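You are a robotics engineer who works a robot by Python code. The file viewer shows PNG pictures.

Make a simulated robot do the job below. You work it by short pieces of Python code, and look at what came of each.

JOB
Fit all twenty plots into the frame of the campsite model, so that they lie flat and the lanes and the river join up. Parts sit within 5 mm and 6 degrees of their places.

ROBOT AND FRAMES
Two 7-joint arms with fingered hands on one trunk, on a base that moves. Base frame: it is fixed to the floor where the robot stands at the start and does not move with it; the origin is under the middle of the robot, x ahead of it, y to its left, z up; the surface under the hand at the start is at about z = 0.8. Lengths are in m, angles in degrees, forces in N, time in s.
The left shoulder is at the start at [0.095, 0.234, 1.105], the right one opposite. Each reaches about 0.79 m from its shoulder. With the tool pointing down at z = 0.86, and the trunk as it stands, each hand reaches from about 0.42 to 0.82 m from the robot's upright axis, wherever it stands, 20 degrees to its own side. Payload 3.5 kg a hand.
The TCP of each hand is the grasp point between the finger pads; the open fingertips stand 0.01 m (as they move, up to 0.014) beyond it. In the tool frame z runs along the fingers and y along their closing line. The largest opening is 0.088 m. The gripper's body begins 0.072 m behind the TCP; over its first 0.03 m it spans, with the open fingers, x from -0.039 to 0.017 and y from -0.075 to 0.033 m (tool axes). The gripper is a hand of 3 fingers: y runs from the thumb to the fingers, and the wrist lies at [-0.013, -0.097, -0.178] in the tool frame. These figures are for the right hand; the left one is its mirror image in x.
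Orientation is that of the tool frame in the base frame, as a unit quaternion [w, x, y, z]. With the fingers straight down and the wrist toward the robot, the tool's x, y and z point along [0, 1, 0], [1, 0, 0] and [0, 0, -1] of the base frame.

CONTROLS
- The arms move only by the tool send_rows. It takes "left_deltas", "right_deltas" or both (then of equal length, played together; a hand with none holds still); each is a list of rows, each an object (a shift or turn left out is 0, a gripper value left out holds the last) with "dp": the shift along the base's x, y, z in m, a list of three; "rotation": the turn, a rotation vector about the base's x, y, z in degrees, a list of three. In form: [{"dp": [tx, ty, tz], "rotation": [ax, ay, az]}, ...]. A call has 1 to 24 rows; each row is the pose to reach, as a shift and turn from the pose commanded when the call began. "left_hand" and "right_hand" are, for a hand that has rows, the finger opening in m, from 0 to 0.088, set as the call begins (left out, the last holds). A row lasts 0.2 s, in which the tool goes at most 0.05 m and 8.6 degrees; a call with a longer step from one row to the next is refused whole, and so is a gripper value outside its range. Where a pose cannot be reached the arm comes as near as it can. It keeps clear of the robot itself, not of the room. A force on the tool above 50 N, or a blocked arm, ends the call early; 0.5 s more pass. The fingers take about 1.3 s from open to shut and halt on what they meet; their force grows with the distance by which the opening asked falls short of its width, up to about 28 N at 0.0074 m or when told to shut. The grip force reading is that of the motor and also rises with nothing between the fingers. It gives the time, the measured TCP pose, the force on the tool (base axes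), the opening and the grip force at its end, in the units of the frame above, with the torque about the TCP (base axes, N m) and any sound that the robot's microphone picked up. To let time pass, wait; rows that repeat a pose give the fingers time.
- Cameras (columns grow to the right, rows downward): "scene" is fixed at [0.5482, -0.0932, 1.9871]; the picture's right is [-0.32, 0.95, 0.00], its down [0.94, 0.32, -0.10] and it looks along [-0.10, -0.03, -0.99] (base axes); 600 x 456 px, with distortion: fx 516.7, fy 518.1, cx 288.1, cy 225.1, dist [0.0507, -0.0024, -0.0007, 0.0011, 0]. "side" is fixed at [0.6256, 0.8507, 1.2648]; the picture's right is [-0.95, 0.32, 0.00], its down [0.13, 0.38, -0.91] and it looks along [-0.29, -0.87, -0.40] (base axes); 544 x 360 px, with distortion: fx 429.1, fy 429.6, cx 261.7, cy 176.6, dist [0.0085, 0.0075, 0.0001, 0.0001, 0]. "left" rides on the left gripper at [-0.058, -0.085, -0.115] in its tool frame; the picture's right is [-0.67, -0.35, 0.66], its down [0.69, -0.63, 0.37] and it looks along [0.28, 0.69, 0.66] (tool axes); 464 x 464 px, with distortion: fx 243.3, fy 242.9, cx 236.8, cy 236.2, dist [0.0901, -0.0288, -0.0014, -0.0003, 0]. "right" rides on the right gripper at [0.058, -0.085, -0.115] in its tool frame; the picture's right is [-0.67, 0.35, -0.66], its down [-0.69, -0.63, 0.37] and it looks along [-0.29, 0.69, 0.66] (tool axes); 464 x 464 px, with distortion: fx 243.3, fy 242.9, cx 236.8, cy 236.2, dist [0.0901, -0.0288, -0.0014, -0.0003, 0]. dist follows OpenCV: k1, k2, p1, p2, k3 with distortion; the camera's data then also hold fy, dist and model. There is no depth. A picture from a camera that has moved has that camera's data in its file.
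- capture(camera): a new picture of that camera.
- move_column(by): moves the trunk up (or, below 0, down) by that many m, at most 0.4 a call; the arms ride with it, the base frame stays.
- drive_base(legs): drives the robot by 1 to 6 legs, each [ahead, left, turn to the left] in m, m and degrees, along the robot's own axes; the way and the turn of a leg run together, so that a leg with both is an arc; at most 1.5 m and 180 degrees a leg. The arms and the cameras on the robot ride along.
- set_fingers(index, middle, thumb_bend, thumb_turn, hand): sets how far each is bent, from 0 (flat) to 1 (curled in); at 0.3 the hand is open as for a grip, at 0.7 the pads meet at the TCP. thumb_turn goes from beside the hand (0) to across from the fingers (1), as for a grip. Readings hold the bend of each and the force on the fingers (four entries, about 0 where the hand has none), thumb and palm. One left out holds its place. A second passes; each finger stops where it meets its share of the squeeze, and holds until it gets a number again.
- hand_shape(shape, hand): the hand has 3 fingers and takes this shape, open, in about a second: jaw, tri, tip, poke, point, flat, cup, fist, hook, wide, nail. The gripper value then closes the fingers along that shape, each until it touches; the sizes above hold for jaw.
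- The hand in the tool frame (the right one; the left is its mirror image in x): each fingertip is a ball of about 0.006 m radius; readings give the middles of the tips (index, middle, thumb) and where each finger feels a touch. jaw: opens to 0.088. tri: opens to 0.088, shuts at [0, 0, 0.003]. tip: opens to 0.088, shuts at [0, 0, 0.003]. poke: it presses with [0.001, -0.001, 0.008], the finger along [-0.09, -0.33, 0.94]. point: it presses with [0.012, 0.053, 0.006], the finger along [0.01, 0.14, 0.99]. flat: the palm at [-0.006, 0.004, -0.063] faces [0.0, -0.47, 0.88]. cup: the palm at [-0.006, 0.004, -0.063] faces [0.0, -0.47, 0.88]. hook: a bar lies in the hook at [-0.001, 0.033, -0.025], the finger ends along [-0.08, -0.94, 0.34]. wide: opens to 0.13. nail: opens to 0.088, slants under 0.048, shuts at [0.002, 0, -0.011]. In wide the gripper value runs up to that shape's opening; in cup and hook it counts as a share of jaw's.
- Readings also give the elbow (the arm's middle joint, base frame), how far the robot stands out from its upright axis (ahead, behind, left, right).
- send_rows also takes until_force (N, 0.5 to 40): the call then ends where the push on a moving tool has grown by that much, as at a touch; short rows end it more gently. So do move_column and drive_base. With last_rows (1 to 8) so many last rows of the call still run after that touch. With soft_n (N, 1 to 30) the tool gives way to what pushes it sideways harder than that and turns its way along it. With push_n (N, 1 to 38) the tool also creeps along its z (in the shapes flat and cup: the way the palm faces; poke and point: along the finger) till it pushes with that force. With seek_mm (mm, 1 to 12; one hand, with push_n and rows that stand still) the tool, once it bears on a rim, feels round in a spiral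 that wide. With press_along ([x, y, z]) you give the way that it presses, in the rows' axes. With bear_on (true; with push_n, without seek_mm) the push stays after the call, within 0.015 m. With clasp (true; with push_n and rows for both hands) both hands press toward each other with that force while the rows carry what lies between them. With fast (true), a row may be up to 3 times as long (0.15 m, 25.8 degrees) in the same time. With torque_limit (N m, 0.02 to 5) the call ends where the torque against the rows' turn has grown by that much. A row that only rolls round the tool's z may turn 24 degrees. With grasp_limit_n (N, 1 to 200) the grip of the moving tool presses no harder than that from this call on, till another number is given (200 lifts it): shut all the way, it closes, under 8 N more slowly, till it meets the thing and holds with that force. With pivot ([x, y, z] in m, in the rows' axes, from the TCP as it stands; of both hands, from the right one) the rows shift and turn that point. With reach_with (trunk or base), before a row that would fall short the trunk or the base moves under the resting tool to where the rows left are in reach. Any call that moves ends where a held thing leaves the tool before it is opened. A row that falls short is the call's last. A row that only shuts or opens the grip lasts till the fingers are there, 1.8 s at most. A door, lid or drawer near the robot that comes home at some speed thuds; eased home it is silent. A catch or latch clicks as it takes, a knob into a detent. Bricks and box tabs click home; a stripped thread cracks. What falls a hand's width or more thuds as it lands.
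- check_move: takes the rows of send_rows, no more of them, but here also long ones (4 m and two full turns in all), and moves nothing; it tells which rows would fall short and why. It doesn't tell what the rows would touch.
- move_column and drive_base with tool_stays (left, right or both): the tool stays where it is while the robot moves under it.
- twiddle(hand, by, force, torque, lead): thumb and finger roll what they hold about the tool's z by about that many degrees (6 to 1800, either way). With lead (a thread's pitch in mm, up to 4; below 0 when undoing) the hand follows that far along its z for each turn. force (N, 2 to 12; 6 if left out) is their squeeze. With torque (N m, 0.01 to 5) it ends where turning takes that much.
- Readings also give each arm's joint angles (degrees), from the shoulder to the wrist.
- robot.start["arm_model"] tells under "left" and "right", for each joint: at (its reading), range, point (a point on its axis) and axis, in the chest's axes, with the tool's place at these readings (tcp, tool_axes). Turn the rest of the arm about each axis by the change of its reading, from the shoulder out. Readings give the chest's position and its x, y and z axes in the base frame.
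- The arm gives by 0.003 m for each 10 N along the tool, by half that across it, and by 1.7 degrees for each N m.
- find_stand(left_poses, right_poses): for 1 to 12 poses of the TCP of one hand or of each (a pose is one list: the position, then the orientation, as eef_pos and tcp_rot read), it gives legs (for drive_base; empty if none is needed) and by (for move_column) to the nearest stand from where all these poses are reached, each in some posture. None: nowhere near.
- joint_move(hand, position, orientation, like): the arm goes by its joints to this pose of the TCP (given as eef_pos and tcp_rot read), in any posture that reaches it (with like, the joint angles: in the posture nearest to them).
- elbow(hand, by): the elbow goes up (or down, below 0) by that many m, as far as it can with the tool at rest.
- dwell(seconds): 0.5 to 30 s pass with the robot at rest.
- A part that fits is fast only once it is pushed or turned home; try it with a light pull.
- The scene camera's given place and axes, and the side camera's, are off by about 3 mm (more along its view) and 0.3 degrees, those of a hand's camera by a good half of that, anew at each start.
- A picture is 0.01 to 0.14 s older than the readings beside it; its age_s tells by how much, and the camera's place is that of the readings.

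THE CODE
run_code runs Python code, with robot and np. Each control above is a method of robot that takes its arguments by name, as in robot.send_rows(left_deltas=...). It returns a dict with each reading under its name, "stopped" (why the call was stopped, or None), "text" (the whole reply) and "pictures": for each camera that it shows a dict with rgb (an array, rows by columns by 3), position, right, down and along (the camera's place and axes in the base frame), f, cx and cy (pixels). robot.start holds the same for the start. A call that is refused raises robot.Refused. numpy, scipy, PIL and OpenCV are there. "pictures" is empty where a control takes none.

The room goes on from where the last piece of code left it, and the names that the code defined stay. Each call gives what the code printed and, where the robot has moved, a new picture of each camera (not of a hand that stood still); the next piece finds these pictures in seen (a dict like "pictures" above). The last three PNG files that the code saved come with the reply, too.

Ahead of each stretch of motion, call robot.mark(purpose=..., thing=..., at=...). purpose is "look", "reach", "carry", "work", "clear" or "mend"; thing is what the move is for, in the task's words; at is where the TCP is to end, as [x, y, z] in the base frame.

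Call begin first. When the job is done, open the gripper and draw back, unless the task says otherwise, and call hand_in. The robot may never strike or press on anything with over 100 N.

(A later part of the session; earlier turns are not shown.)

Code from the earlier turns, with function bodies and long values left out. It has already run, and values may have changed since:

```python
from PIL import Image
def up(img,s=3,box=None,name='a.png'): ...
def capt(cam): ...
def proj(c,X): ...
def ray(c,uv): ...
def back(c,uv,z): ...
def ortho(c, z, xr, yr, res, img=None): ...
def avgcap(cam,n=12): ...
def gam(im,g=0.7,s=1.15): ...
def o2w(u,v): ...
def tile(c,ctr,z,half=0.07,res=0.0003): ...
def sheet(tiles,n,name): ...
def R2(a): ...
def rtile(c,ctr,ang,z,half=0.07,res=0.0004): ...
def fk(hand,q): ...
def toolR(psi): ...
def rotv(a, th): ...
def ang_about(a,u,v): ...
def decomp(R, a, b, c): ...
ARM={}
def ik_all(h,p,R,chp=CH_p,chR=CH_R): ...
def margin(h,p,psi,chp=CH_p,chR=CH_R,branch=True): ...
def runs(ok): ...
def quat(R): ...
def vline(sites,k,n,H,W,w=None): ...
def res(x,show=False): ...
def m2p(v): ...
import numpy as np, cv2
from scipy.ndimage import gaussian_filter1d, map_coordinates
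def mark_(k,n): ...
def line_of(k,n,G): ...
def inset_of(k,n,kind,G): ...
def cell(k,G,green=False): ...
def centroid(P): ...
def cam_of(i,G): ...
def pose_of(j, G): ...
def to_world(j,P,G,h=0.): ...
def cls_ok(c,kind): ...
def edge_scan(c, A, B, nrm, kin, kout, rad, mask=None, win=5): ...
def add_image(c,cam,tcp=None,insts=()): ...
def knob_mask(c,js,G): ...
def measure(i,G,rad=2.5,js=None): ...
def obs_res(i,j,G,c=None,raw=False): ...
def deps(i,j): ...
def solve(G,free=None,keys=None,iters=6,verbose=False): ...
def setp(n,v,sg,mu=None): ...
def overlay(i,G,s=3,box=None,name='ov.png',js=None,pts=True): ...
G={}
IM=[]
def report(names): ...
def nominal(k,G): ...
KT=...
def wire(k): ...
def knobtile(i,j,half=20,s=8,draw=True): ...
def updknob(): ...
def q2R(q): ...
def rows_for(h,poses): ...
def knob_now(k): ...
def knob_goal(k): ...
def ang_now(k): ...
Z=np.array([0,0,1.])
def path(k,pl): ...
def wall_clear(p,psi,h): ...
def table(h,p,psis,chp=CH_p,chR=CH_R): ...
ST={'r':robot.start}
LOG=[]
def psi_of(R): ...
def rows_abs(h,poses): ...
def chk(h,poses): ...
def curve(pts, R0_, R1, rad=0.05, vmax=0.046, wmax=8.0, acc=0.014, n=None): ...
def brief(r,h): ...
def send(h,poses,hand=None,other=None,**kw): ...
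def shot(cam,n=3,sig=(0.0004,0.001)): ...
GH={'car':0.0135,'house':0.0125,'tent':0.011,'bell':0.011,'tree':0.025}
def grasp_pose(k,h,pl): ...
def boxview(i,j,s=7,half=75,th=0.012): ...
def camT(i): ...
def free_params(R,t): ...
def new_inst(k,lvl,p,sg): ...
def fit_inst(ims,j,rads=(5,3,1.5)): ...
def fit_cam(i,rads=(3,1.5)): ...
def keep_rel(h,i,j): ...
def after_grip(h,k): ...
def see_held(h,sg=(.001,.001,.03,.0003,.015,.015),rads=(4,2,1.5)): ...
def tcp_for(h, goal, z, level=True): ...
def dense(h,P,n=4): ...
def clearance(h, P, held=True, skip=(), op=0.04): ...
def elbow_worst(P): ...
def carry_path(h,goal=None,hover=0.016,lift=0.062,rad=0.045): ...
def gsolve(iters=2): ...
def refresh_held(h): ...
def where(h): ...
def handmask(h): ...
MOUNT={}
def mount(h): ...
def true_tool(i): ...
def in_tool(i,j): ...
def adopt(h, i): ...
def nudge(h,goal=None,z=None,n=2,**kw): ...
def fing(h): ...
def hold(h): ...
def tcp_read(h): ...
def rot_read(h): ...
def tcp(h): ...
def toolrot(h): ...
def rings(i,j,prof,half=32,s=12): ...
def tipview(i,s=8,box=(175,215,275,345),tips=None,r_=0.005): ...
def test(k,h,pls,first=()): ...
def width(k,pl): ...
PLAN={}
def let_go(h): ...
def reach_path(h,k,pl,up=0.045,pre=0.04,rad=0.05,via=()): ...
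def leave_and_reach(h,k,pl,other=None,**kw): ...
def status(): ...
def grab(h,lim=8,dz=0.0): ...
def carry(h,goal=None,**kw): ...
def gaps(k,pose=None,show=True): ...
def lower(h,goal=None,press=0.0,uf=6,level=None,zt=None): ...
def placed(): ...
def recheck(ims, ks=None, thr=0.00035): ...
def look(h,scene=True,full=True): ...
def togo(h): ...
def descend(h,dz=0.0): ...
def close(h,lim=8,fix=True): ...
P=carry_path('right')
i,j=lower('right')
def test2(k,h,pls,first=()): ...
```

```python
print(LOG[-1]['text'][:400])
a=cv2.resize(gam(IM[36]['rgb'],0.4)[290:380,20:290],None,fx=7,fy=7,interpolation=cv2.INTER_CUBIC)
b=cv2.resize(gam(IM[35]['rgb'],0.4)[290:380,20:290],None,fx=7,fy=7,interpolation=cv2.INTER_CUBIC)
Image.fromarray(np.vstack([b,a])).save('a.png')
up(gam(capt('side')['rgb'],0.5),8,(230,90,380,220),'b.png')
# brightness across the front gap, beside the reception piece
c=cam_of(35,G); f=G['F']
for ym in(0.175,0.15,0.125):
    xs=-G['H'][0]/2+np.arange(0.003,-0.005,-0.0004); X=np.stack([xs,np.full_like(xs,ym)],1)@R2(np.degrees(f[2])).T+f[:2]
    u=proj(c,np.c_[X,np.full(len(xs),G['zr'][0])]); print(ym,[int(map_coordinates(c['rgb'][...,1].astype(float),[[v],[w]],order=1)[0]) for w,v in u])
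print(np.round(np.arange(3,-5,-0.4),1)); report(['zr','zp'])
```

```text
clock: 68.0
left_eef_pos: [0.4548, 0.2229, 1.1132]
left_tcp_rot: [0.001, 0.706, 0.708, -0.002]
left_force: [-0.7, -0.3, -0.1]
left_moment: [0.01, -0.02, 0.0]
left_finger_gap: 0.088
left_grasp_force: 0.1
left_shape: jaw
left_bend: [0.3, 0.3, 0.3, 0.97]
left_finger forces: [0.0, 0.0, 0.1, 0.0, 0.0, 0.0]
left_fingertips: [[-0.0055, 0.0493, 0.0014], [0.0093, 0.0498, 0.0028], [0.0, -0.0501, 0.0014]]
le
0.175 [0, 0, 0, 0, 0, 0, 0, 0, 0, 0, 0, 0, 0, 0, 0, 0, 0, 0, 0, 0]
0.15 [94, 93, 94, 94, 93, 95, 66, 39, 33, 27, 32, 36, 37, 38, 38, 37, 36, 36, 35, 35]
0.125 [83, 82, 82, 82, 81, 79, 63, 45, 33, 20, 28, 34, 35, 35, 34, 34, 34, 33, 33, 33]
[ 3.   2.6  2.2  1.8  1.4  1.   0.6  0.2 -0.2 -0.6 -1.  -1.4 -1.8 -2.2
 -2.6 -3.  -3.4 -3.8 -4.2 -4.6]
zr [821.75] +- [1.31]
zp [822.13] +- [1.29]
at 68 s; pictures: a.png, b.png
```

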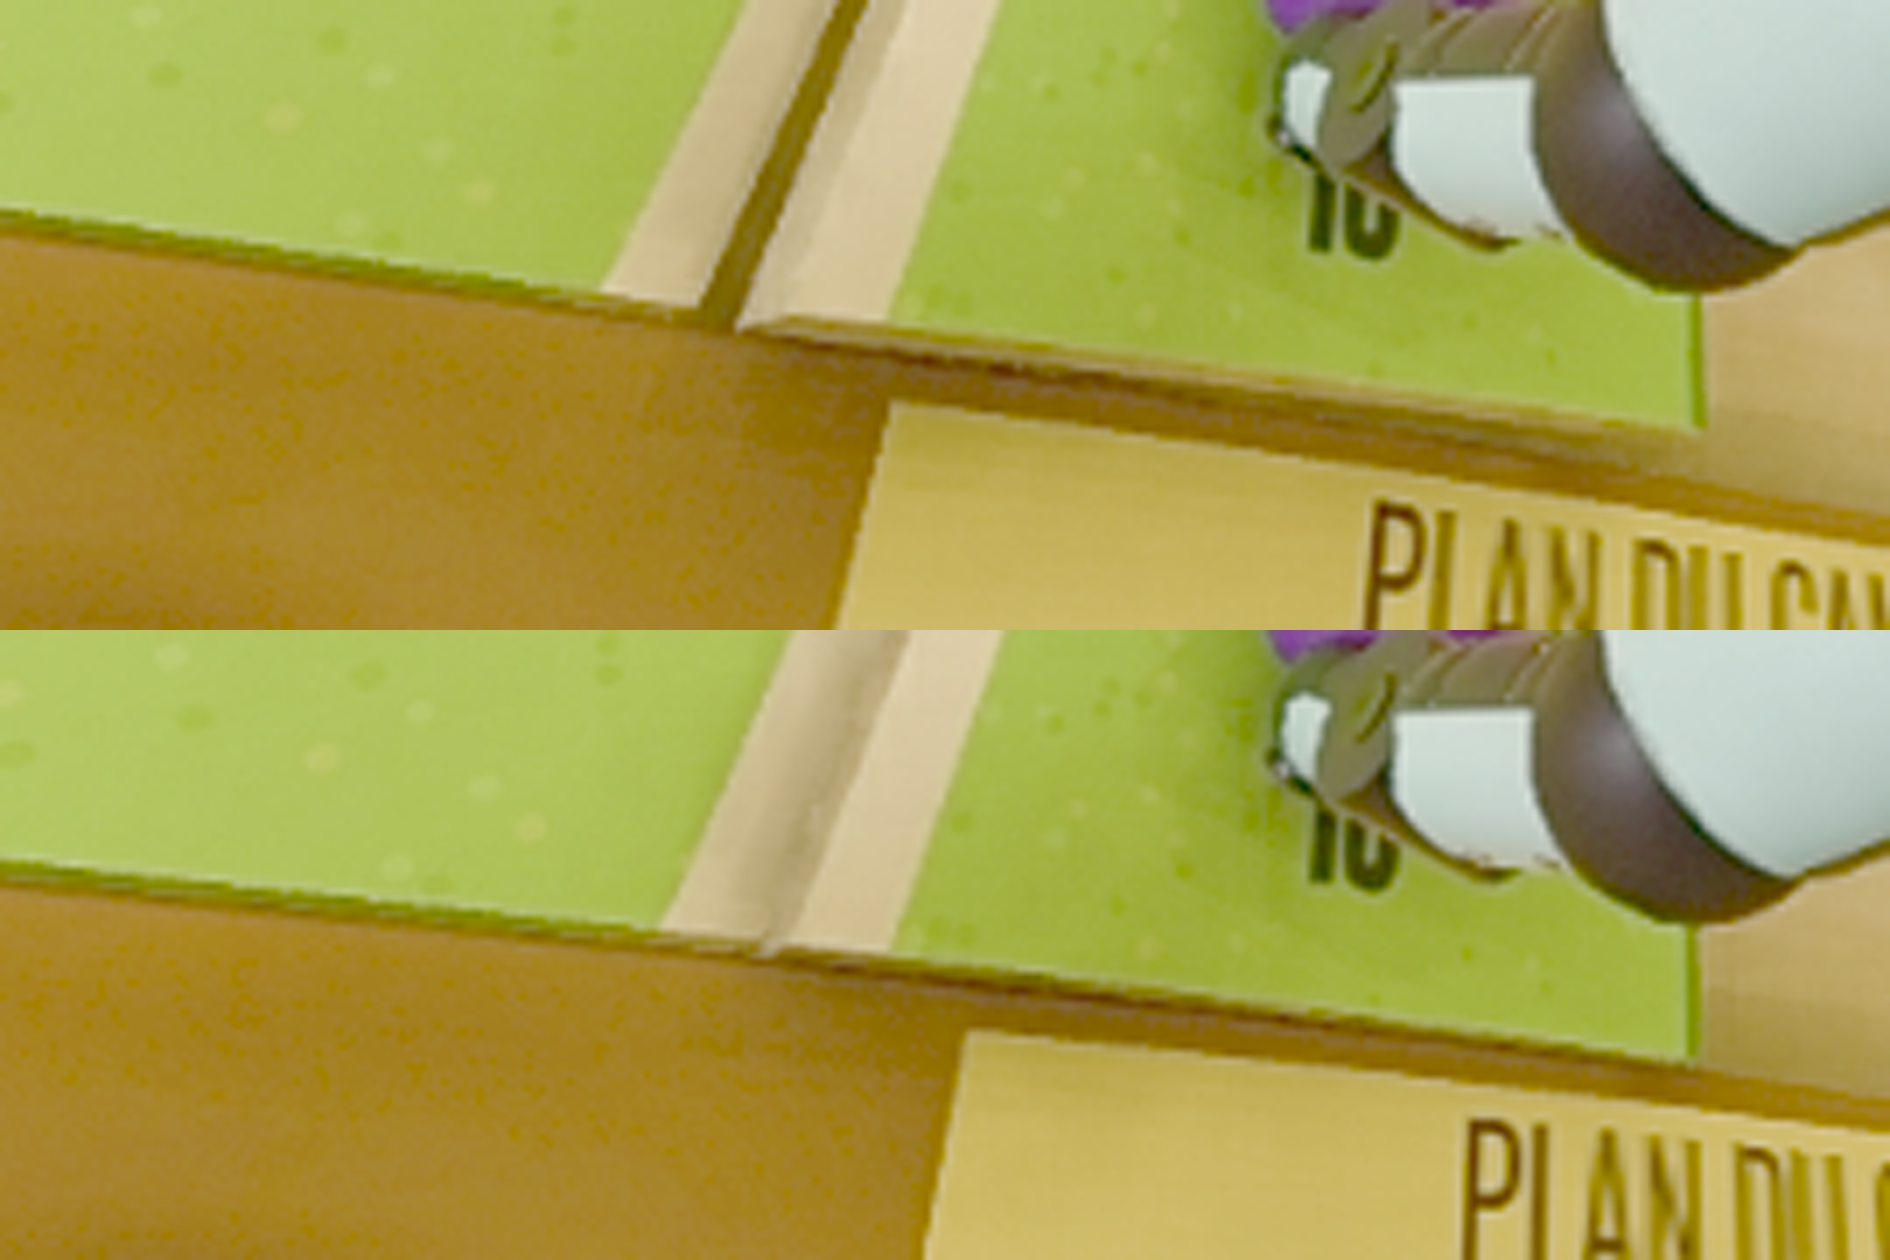

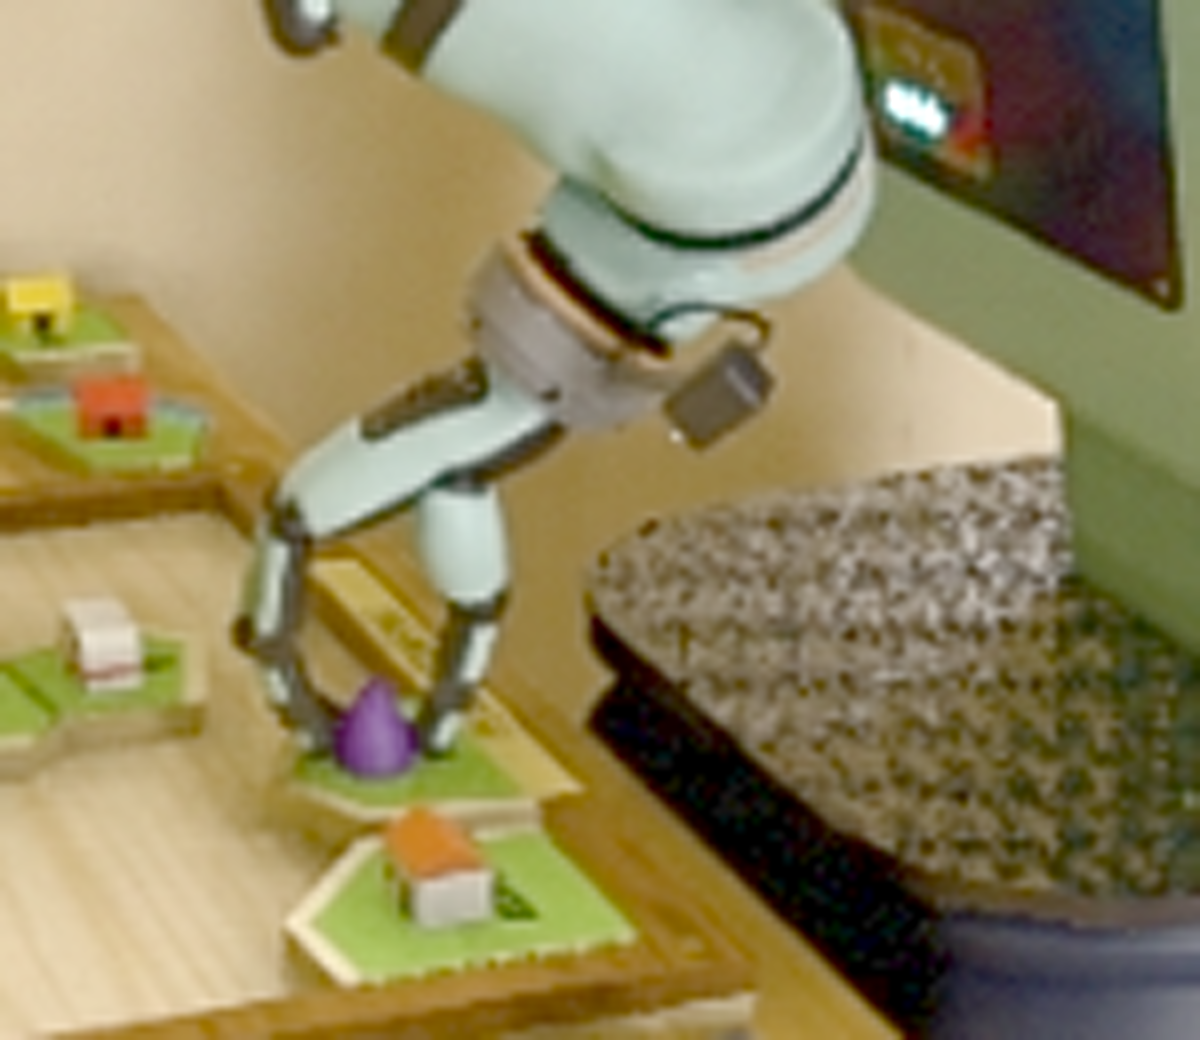

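```python
h='right'; p,R=tcp_for(h,nominal('16',G)+[0.0001,-0.0001,0],G['zp'][0]+0.0001,level=False); a=tcp(h); dz=a[2]-p[2]
r=send(h,[(np.array([p[0],p[1],a[2]-dz*f]),R) for f in(0.2,0.6,0.9,1.0)],until_force=6); fing(h)
i,j=see_held(h,sg=(.002,.002,.08,.0005,.03,.03),rads=(5,3,1.5)); gaps('16')
up(gam(IM[i]['rgb'],0.45),6,(20,220,290,380),'a.png')
```

```text
t=69.1 stopped: None | right [0.2931, -0.0275, 0.8316] psi -25.00 err [-0.3  1.5 -1.4] [ 0.   -0.   -0.13] F [-0.2, -0.6, -0.2] gap 0.0169 grip 8.1 q [118, 15, -106, 136, -148, 112, -42] elb [0.3781, -0.1503, 1.1769] out 0.304 {}
  fingers [6.0, 2.4, 0.0, 0.0, 7.8, 0.0] [[0.0048, 0.0145, 0.004], [-0.0103, 0.014, 0.0031], [0.0009, -0.0161, 0.0033]] [[0.0041, 0.012, 0.0031], [-0.0083, 0.011, 0.0034], [-0.0013, -0.0123, 0.0039]]
  cam 37 corr [ 0.14 -0.42  0.45  0.25 -0.64 -0.46] sd [0.06 0.05 0.13 0.81 0.64 0.48] n 18 rms 0.09
  held 16 slip [ 0.  -0.3  2.4 -0.1 -9.8  0.4] sd [ 0.1   0.19  2.59  0.25  6.81 11.56] n 4 rms 0.02
  off goal xy [0.15 0.12] yaw 0.02 above seat 0.12 tilt [ 0.31 -0.7 ]
  gaps 16 {'B': [0.7, 0.7], 'A': [0.5, 0.5]}
at 69 s; pictures: scene, right, side, a.png
```

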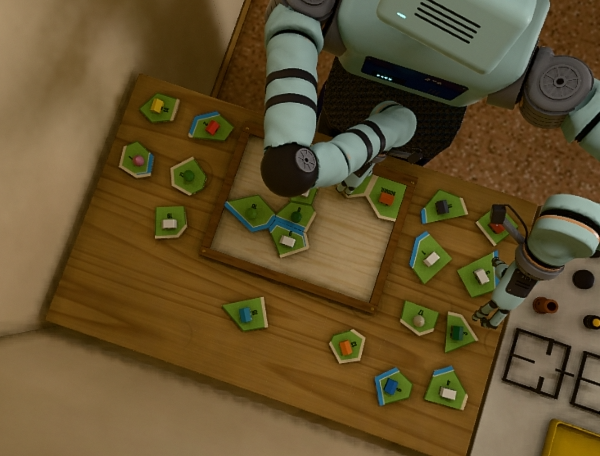

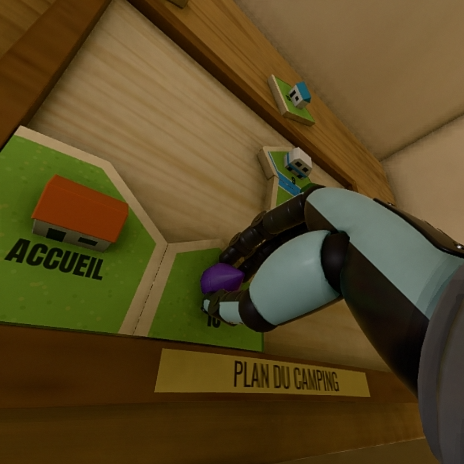

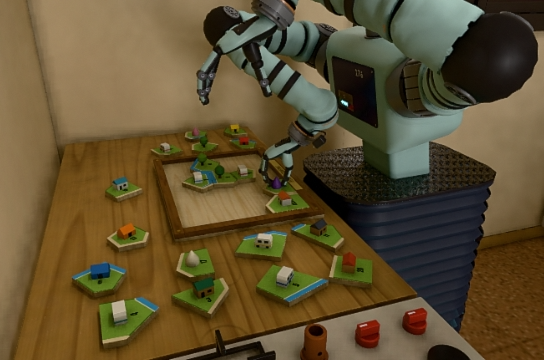

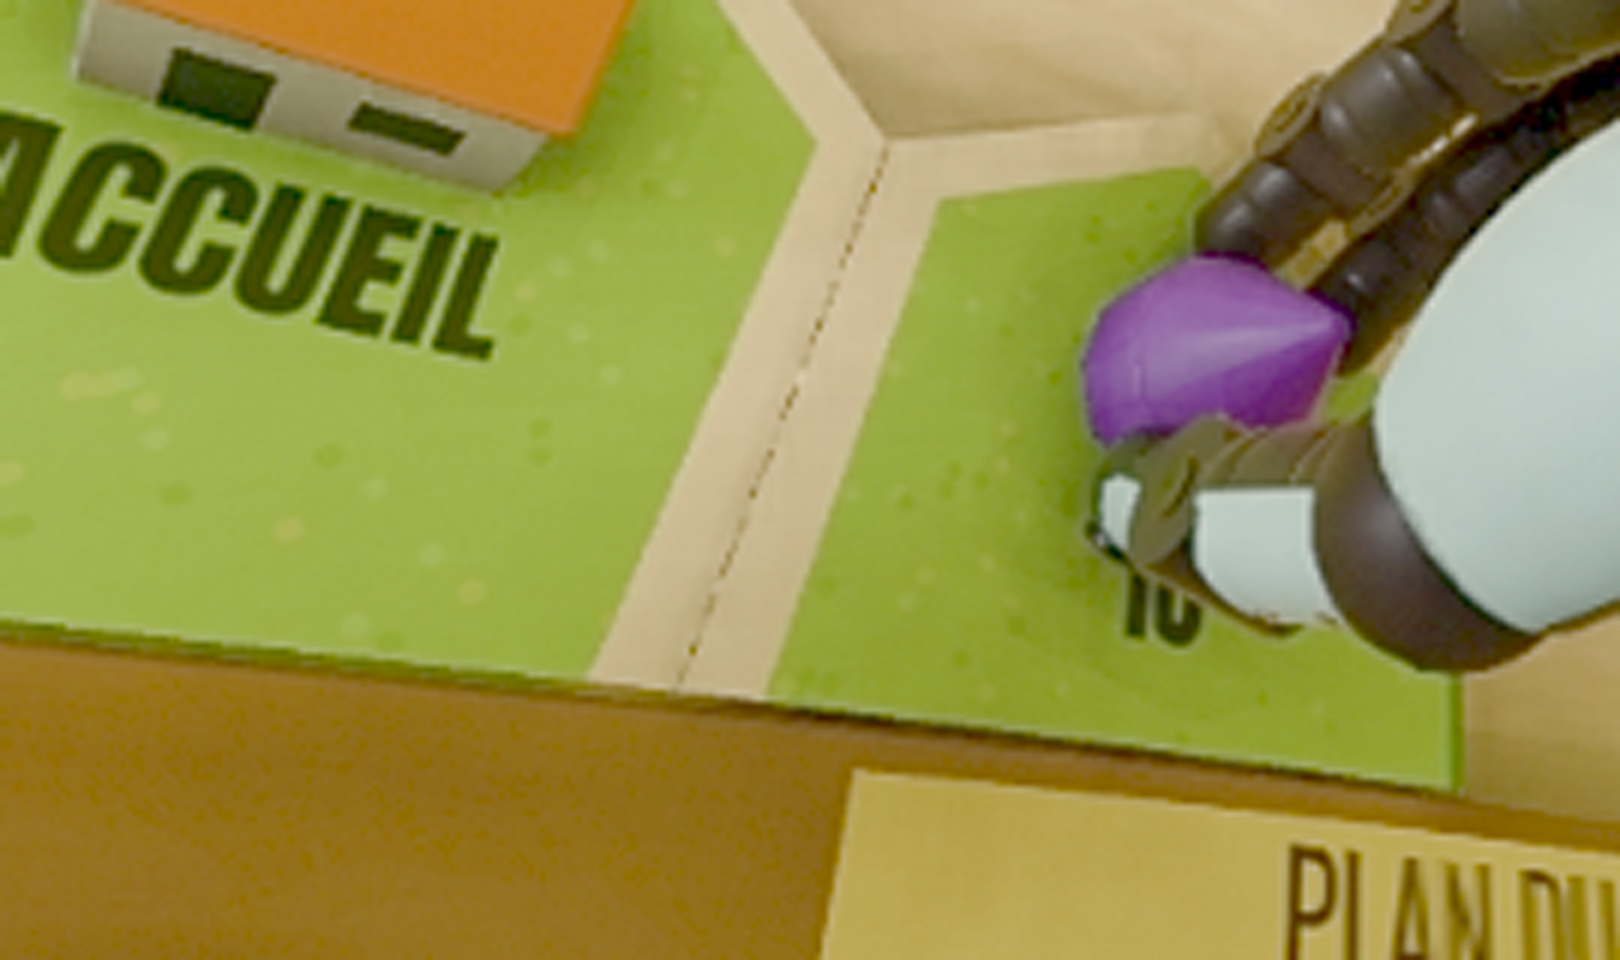

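```python
src3=open('act.py').read()+r'''
def chk2(PL,PR):
    n=max(len(PL),len(PR)); PL=list(PL)+[PL[-1]]*(n-len(PL)); PR=list(PR)+[PR[-1]]*(n-len(PR))
    return robot.check_move(left_deltas=rows_abs('left',PL),right_deltas=rows_abs('right',PR))['text'].split('\n')[0]
'''
open('act.py','w').write(src3); exec(src3)
adopt('right',i); a,Ra=tcp('right'),toolrot('right')
park=np.array([0.62,-0.41,0.90])
PR=[(a,Ra)]*2+curve([a,a+Z*0.06,[0.50,-0.13,0.895],park],Ra,toolR(-40),rad=0.06)
p,R=grasp_pose('3','left',0); pre=p+Z*0.04
PL=curve([tcp('left'),pre+Z*0.05,pre],toolrot('left'),R,rad=0.08,n=len(PR))
t=chk2(PL,PR); print(len(PL),len(PR),t,clearance('right',PR,False),elbow_worst(PR)); assert t.startswith('every')
let_go('right'); PLAN['left']=('3',0,0.020)
robot.mark(purpose='reach',thing='plot 3',at=p.round(4).tolist())
r=send('left',PL,hand=0.038,other=(PR,0.04))
ims=look('left'); mount('left'); print(MOUNT['left'][1]); togo('left'); report(['cleft','zt'])
overlay(ims[0],G,3,None,'a.png'); Image.fromarray(tipview(ims[0],7,(190,205,310,365))).save('b.png')
```

```text
19 19 every row is in reach (0.0276, '8') -0.545
t=74.1 stopped: None | left [0.5326, 0.2872, 0.8688] psi -77.48 err [-2.  -0.2  2.8] [0.01 0.37 0.14] F [0.7, 0.1, 0.1] gap 0.0382 grip 0.1 q [50, 66, -28, 89, 130, -92, -26] elb [0.2516, 0.4784, 1.0102] out 0.524 {}
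t=74.1 stopped: None | right [0.6208, -0.4097, 0.8999] psi -39.84 err [ 0.2  1.6 -0.2] [ 0.16 -0.08 -0.02] F [0.8, 0.6, 0.9] gap 0.0366 grip 0.0 q [112, 76, -118, 90, -128, 64, -109] elb [0.2884, -0.4471, 1.1963] out 0.524 {}
  cam 38 corr [ 0.42 -2.15  0.83  0.89 -0.31 -1.67] sd [0.05 0.04 0.07 0.34 0.46 0.3 ] n 46 rms 0.25
 8:(0.1,-0.0,0.1°) 9:(0.7,-0.2,-1.3°) 10:(-0.7,-0.5,1.3°) 16:(-0.1,0.5,0.1°) 18:(-0.0,-1.0,-0.7°)
[-0.05728124 -0.08208071 -0.11284668]
  to go (tool axes, mm) [ 1.7 -1.4 42.4] turn [ 0.  -0.1 -0. ]
cleft [-0.3  -1.45  3.6  -0.36  0.88  0.9 ] +- [0.98 0.79 0.98 1.2  1.23 1.13]
zt [813.91] +- [1.25]
at 74 s; pictures: scene, right, left, side, a.png, b.png
```

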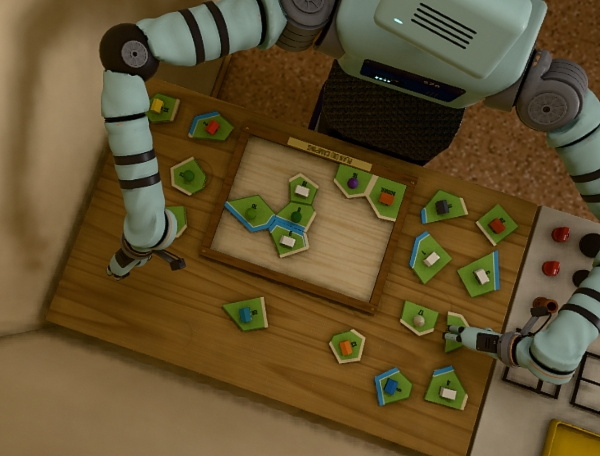

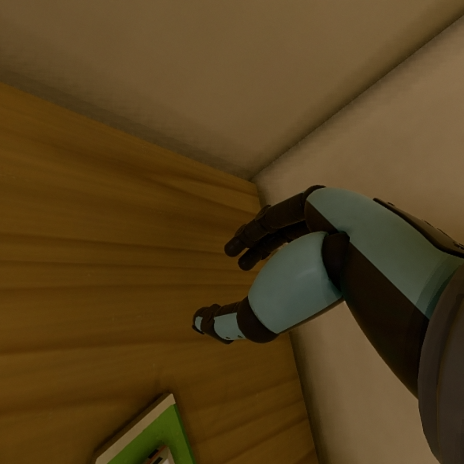

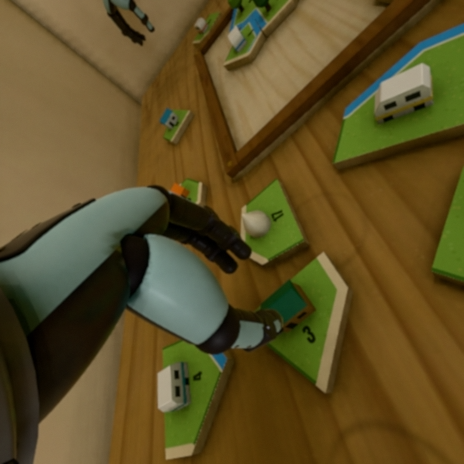

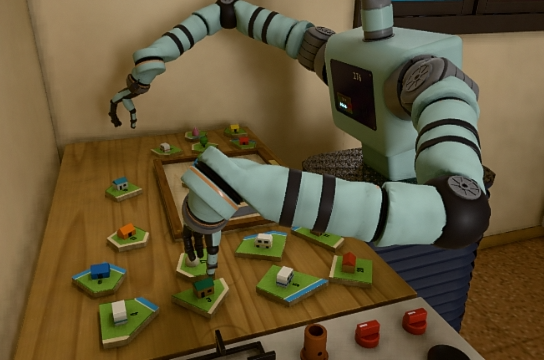

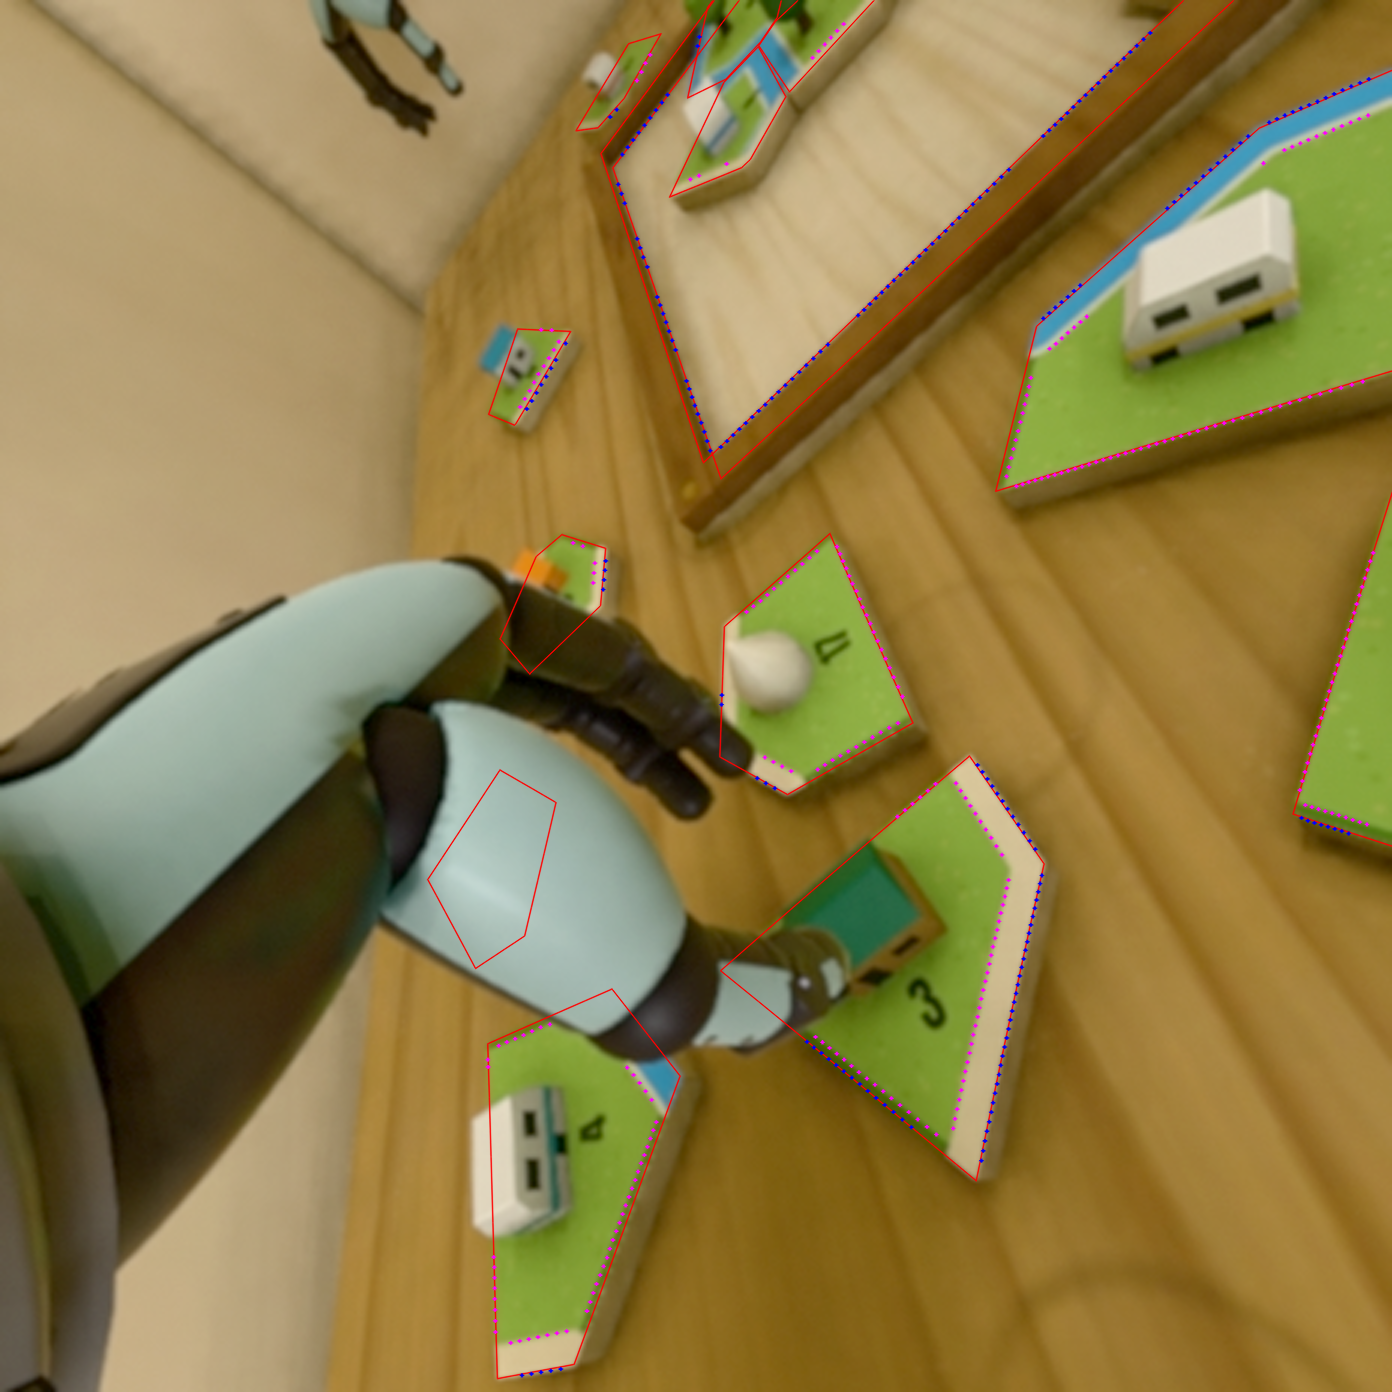

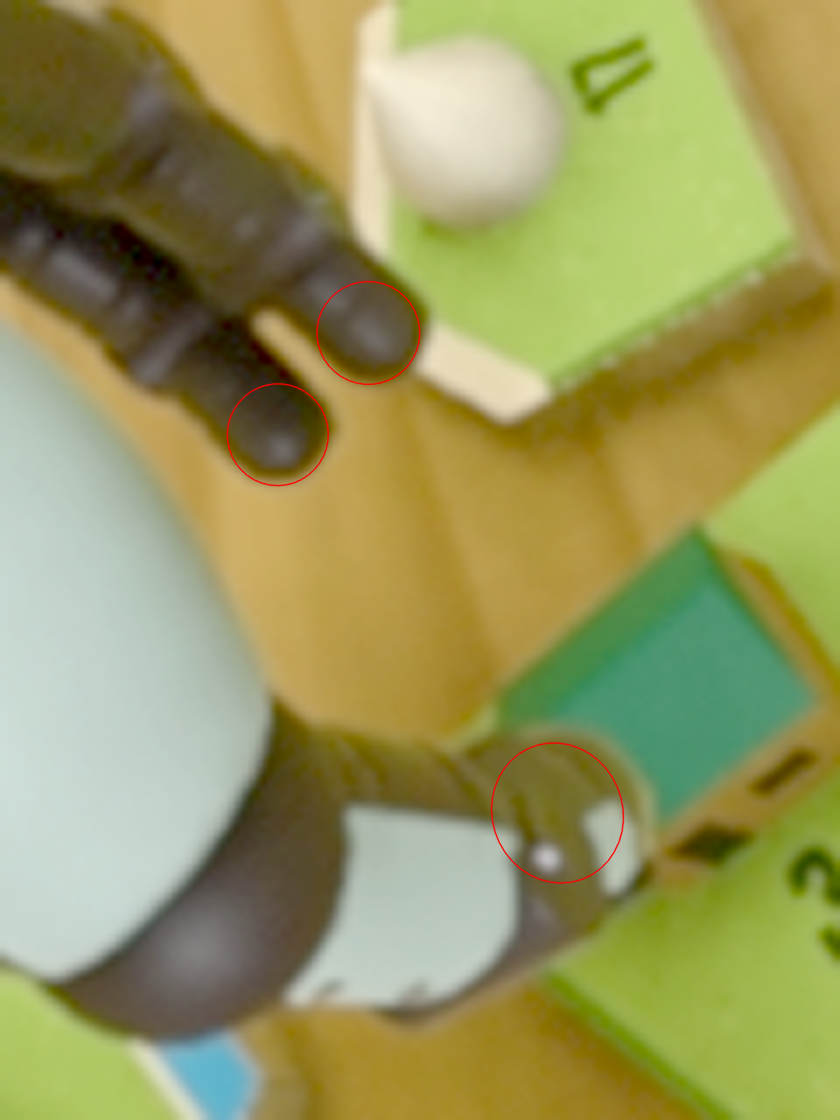

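```python
GH['house']=0.0115
d=descend('left'); mount('left'); print(MOUNT['left'][1]); adopt('left',len(IM)-1); togo('left')
i,j=close('left')
overlay(i,G,5,(170,200,390,420),'a.png')
```

```text
t=75.4 stopped: None | left [0.533, 0.2894, 0.825] psi -77.60 err [-3.1  0.3  2.4] [0.15 0.15 0.06] F [-0.2, 0.2, 0.6] gap 0.0382 grip 0.0 q [47, 62, -28, 86, 125, -88, -32] elb [0.2495, 0.4724, 0.9881] out 0.524 {}
  cam 40 corr [-1.04 -1.39 -0.14  0.87 -0.09 -0.17] sd [0.03 0.04 0.05 0.31 0.44 0.3 ] n 35 rms 0.16
  to go (tool axes, mm) [-0.8  0.4  0.4] turn [-0.2  0.2 -0. ]
[-0.05657015 -0.08189833 -0.11325632]
  to go (tool axes, mm) [0.1 0.6 0. ] turn [-0.2  0.2  0. ]
t=77.0 stopped: None | left [0.5331, 0.2895, 0.8251] psi -77.60 err [-3.   0.4  2.5] [0.15 0.15 0.06] F [0.6, -0.2, 0.1] gap 0.0194 grip 7.7 q [47, 62, -28, 87, 125, -88, -32] elb [0.2495, 0.4724, 0.9881] out 0.524 {}
  fingers [5.0, 1.8, 0.1, 0.1, 6.9, 0.0] [[-0.0061, 0.0128, 0.002], [0.0083, 0.0143, 0.0027], [0.0003, -0.0175, 0.0021]] [[-0.0063, 0.0096, 0.0024], [0.0091, 0.0092, 0.0029], [-0.0005, -0.0127, 0.0021]]
  cam 41 corr [-0.95 -1.34 -0.16  1.03 -0.02 -0.21] sd [0.04 0.05 0.06 0.34 0.49 0.32] n 28 rms 0.16
  held 3 moved [-0.2  0.9] turn -1.26 dz 0.19 tilt [-0.11  0.15] sd [0.13 0.12 5.   0.18 6.9  7.43] n 5 rms 0.08 knob in tool [ 1.4 -2.7 11.4]
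at 77 s; pictures: scene, left, side, a.png
```

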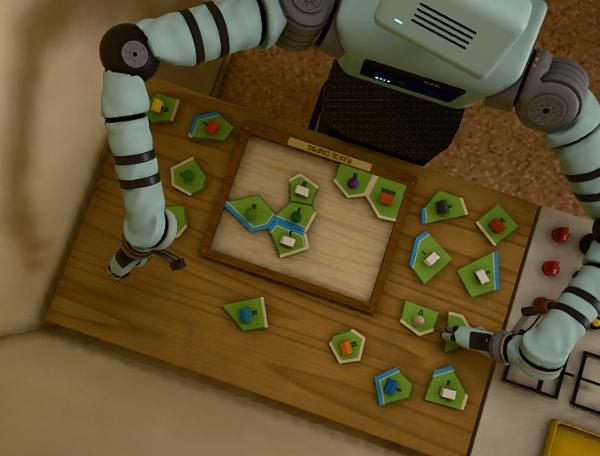

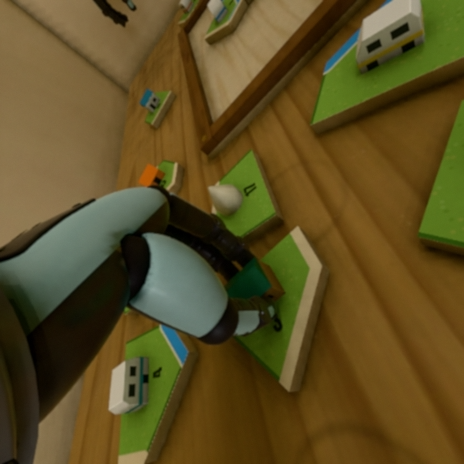

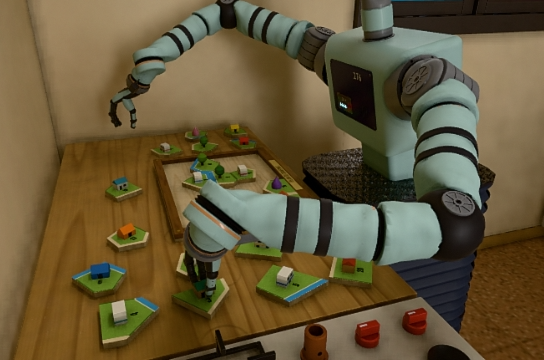

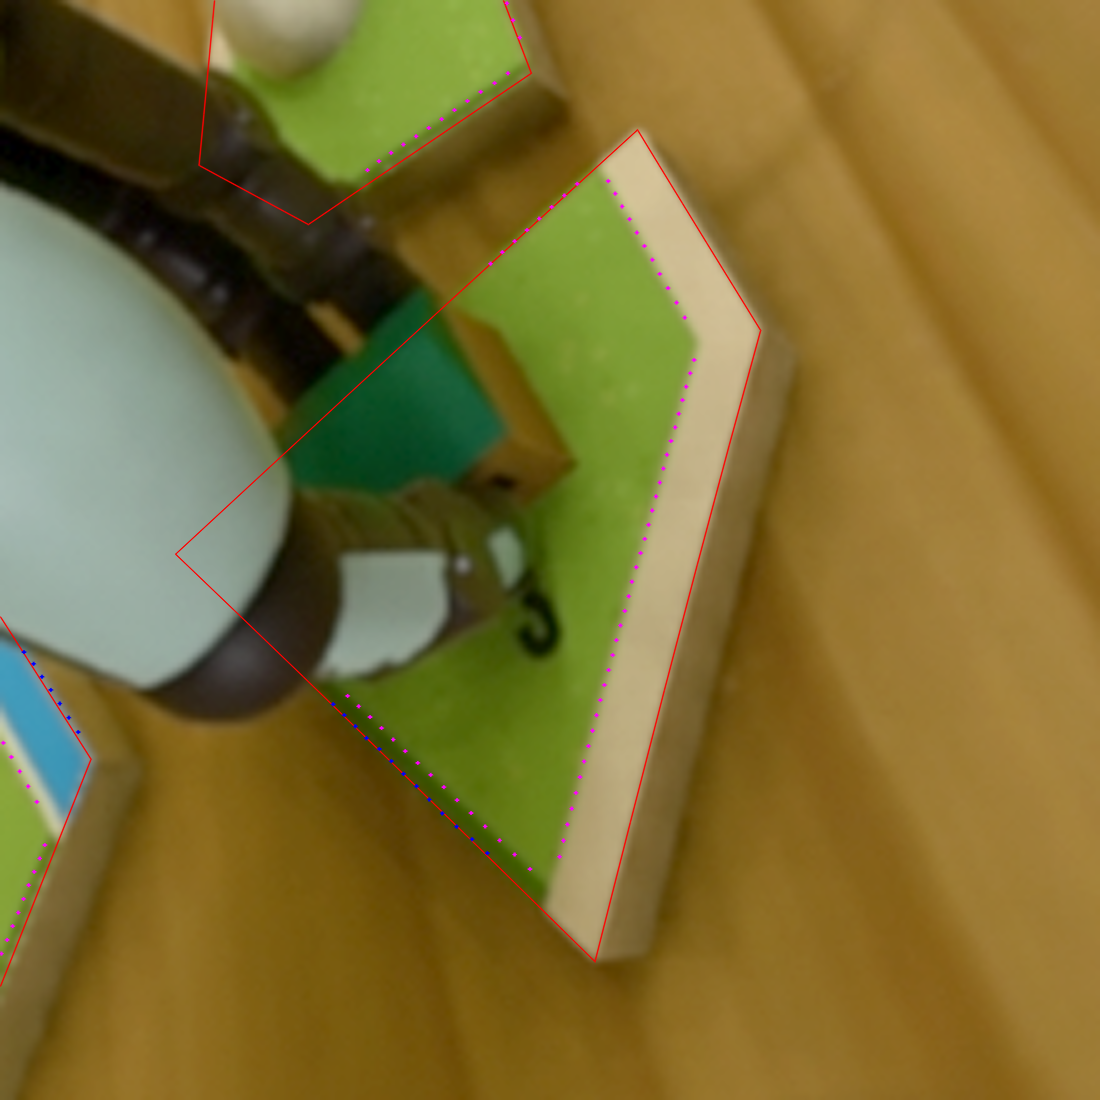

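```python
i,j=carry('left')
overlay(i,G,3,None,'a.png')
```

```text
16 (0.0156, '9')  every row is in reach
t=81.4 stopped: None | left [0.5191, -0.0886, 0.8483] psi 1.13 err [-2.7  1.4  1.9] [-0.12  0.17 -0.02] F [0.1, -0.7, 0.5] gap 0.0178 grip 8.1 q [83, 15, -66, 90, 72, -116, 124] elb [0.3794, 0.2038, 1.0089] out 0.526 {}
  fingers [5.4, 1.6, 0.1, 0.0, 7.0, 0.0] [[-0.0047, 0.0122, 0.0036], [0.0083, 0.0143, 0.0027], [0.0006, -0.0171, 0.0012]] [[-0.0044, 0.0093, 0.0028], [0.0085, 0.0099, 0.0037], [0.0009, -0.0127, 0.0026]]
  cam 42 corr [-0.2   1.25 -0.28 -1.18 -0.58  2.7 ] sd [0.04 0.05 0.1  0.49 0.81 0.33] n 19 rms 0.16
  held 3 slip [ -0.5   1.  -30.9  -0.3  -4.4  -4.4] sd [ 0.19  0.16  6.33  0.23  9.99 10.2 ] n 5 rms 0.19
  off goal xy [-0.98  2.41] yaw -1.93 above seat 14.81 tilt [-0.46 -0.36]
 8:(0.1,-0.0,0.2°) 9:(0.7,-0.2,-1.2°) 10:(-0.7,-0.5,1.3°) 16:(-0.1,0.5,0.1°) 18:(-0.0,-1.1,-0.7°)
  off goal xy [-0.88  2.52] yaw -1.82 above seat 14.65 tilt [-0.12 -0.43]
  gaps 3 {'T': [0.6, 0.6], '9': [1.0, -0.4]}
at 81 s; pictures: scene, left, side, a.png
```

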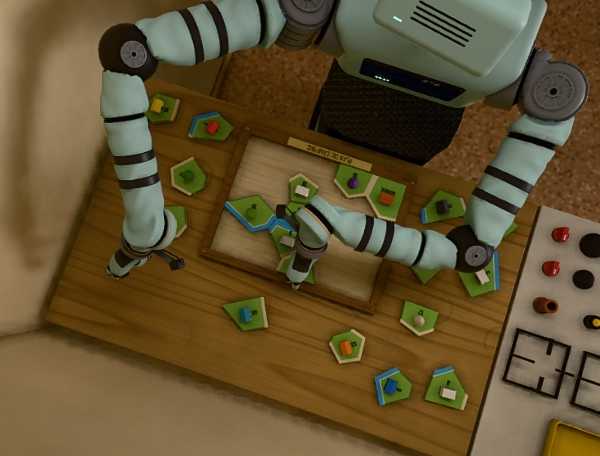

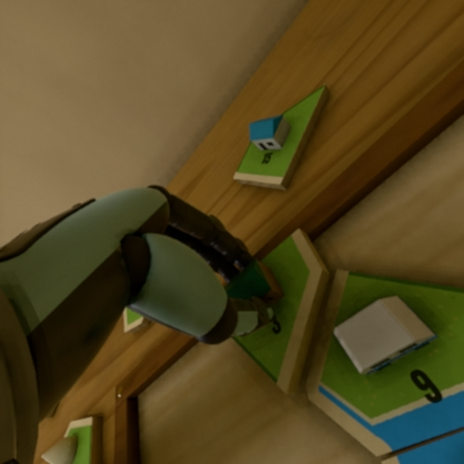

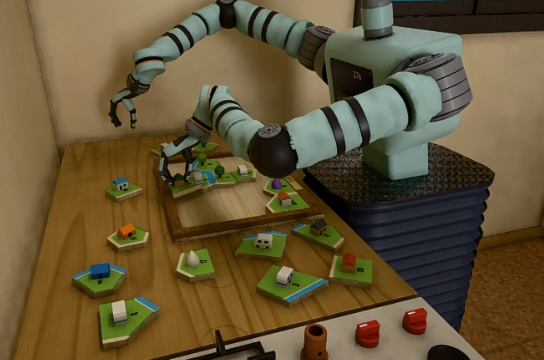

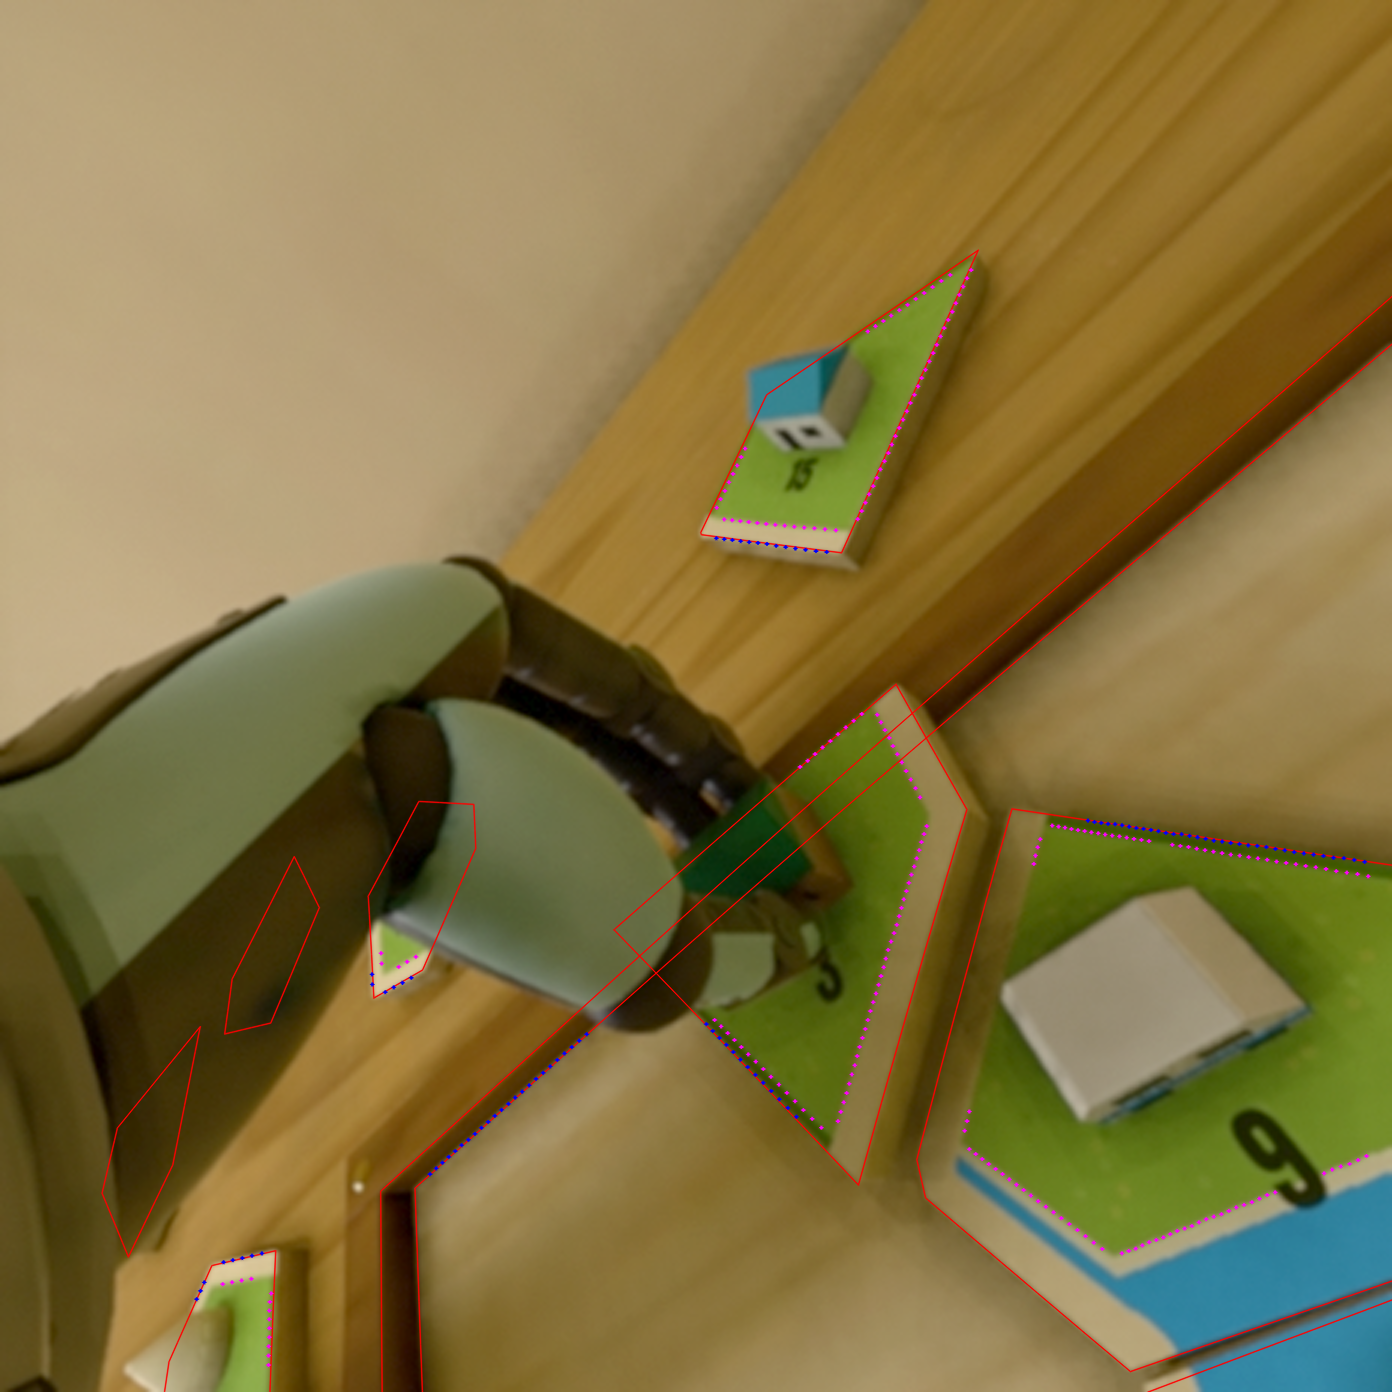

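```python
src3=open('act.py').read()
src3=src3.replace("    P=[(np.array([p[0],p[1],a[2]-dz*f]),R) for f in(0.1,0.4,0.72,0.92,1.0)]","    big=np.linalg.norm((p-a)[:2])+0.045*Rot.from_matrix(R@toolrot(h).T).magnitude()>0.002\n    P=[(np.array([p[0],p[1],a[2]-dz*f]),R) for f in((0.02,0.15,0.45,0.72,0.92,1.0) if big else (0.1,0.4,0.72,0.92,1.0))]").replace("press=0.0,uf=6","press=0.0,uf=9")
open('act.py','w').write(src3); exec(src3)
i,j=lower('left')
up(gam(IM[i]['rgb'],0.5),4,(160,160,464,464),'a.png')
test2('4','left',(0,),first=[(tcp('left')+Z*0.05,toolrot('left'))]); test2('13','left',(0,),first=[(tcp('left')+Z*0.05,toolrot('left'))])
```

```text
t=82.9 stopped: None | left [0.5217, -0.0923, 0.8353] psi 3.16 err [-1.  -0.1  3.6] [0.04 0.33 0.18] F [-0.7, -0.7, -0.7] gap 0.0167 grip 8.8 q [82, 13, -67, 87, 71, -115, 125] elb [0.3757, 0.2008, 1.002] out 0.526 {}
  fingers [5.4, 1.9, 0.1, 0.0, 7.4, 0.1] [[-0.0047, 0.0122, 0.0036], [0.0095, 0.0123, 0.0026], [0.001, -0.0184, 0.0025]] [[-0.0047, 0.0081, 0.0035], [0.0088, 0.0088, 0.0031], [0.0011, -0.0138, 0.0032]]
  cam 43 corr [-0.73  0.58 -0.13 -0.75 -1.24  0.69] sd [0.04 0.05 0.08 0.53 0.76 0.35] n 16 rms 0.20
  held 3 slip [  0.1  -0.1  -3.3  -0.3  -1.3 -19.6] sd [ 0.18  0.16  6.04  0.22  9.54 10.37] n 5 rms 0.12
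  off goal xy [ 0.53 -0.43] yaw -0.00 above seat 0.96 tilt [-0.02 -1.48]
  gaps 3 {'T': [0.0, 0.0], '9': [1.2, -0.2]}
4 left 0 pick psi 4 wrist dist [0.493 0.516] every row is in reach
13 left 0 pick psi -54 wrist dist [0.521 0.341] every row is in reach
at 83 s; pictures: scene, left, side, a.png
```

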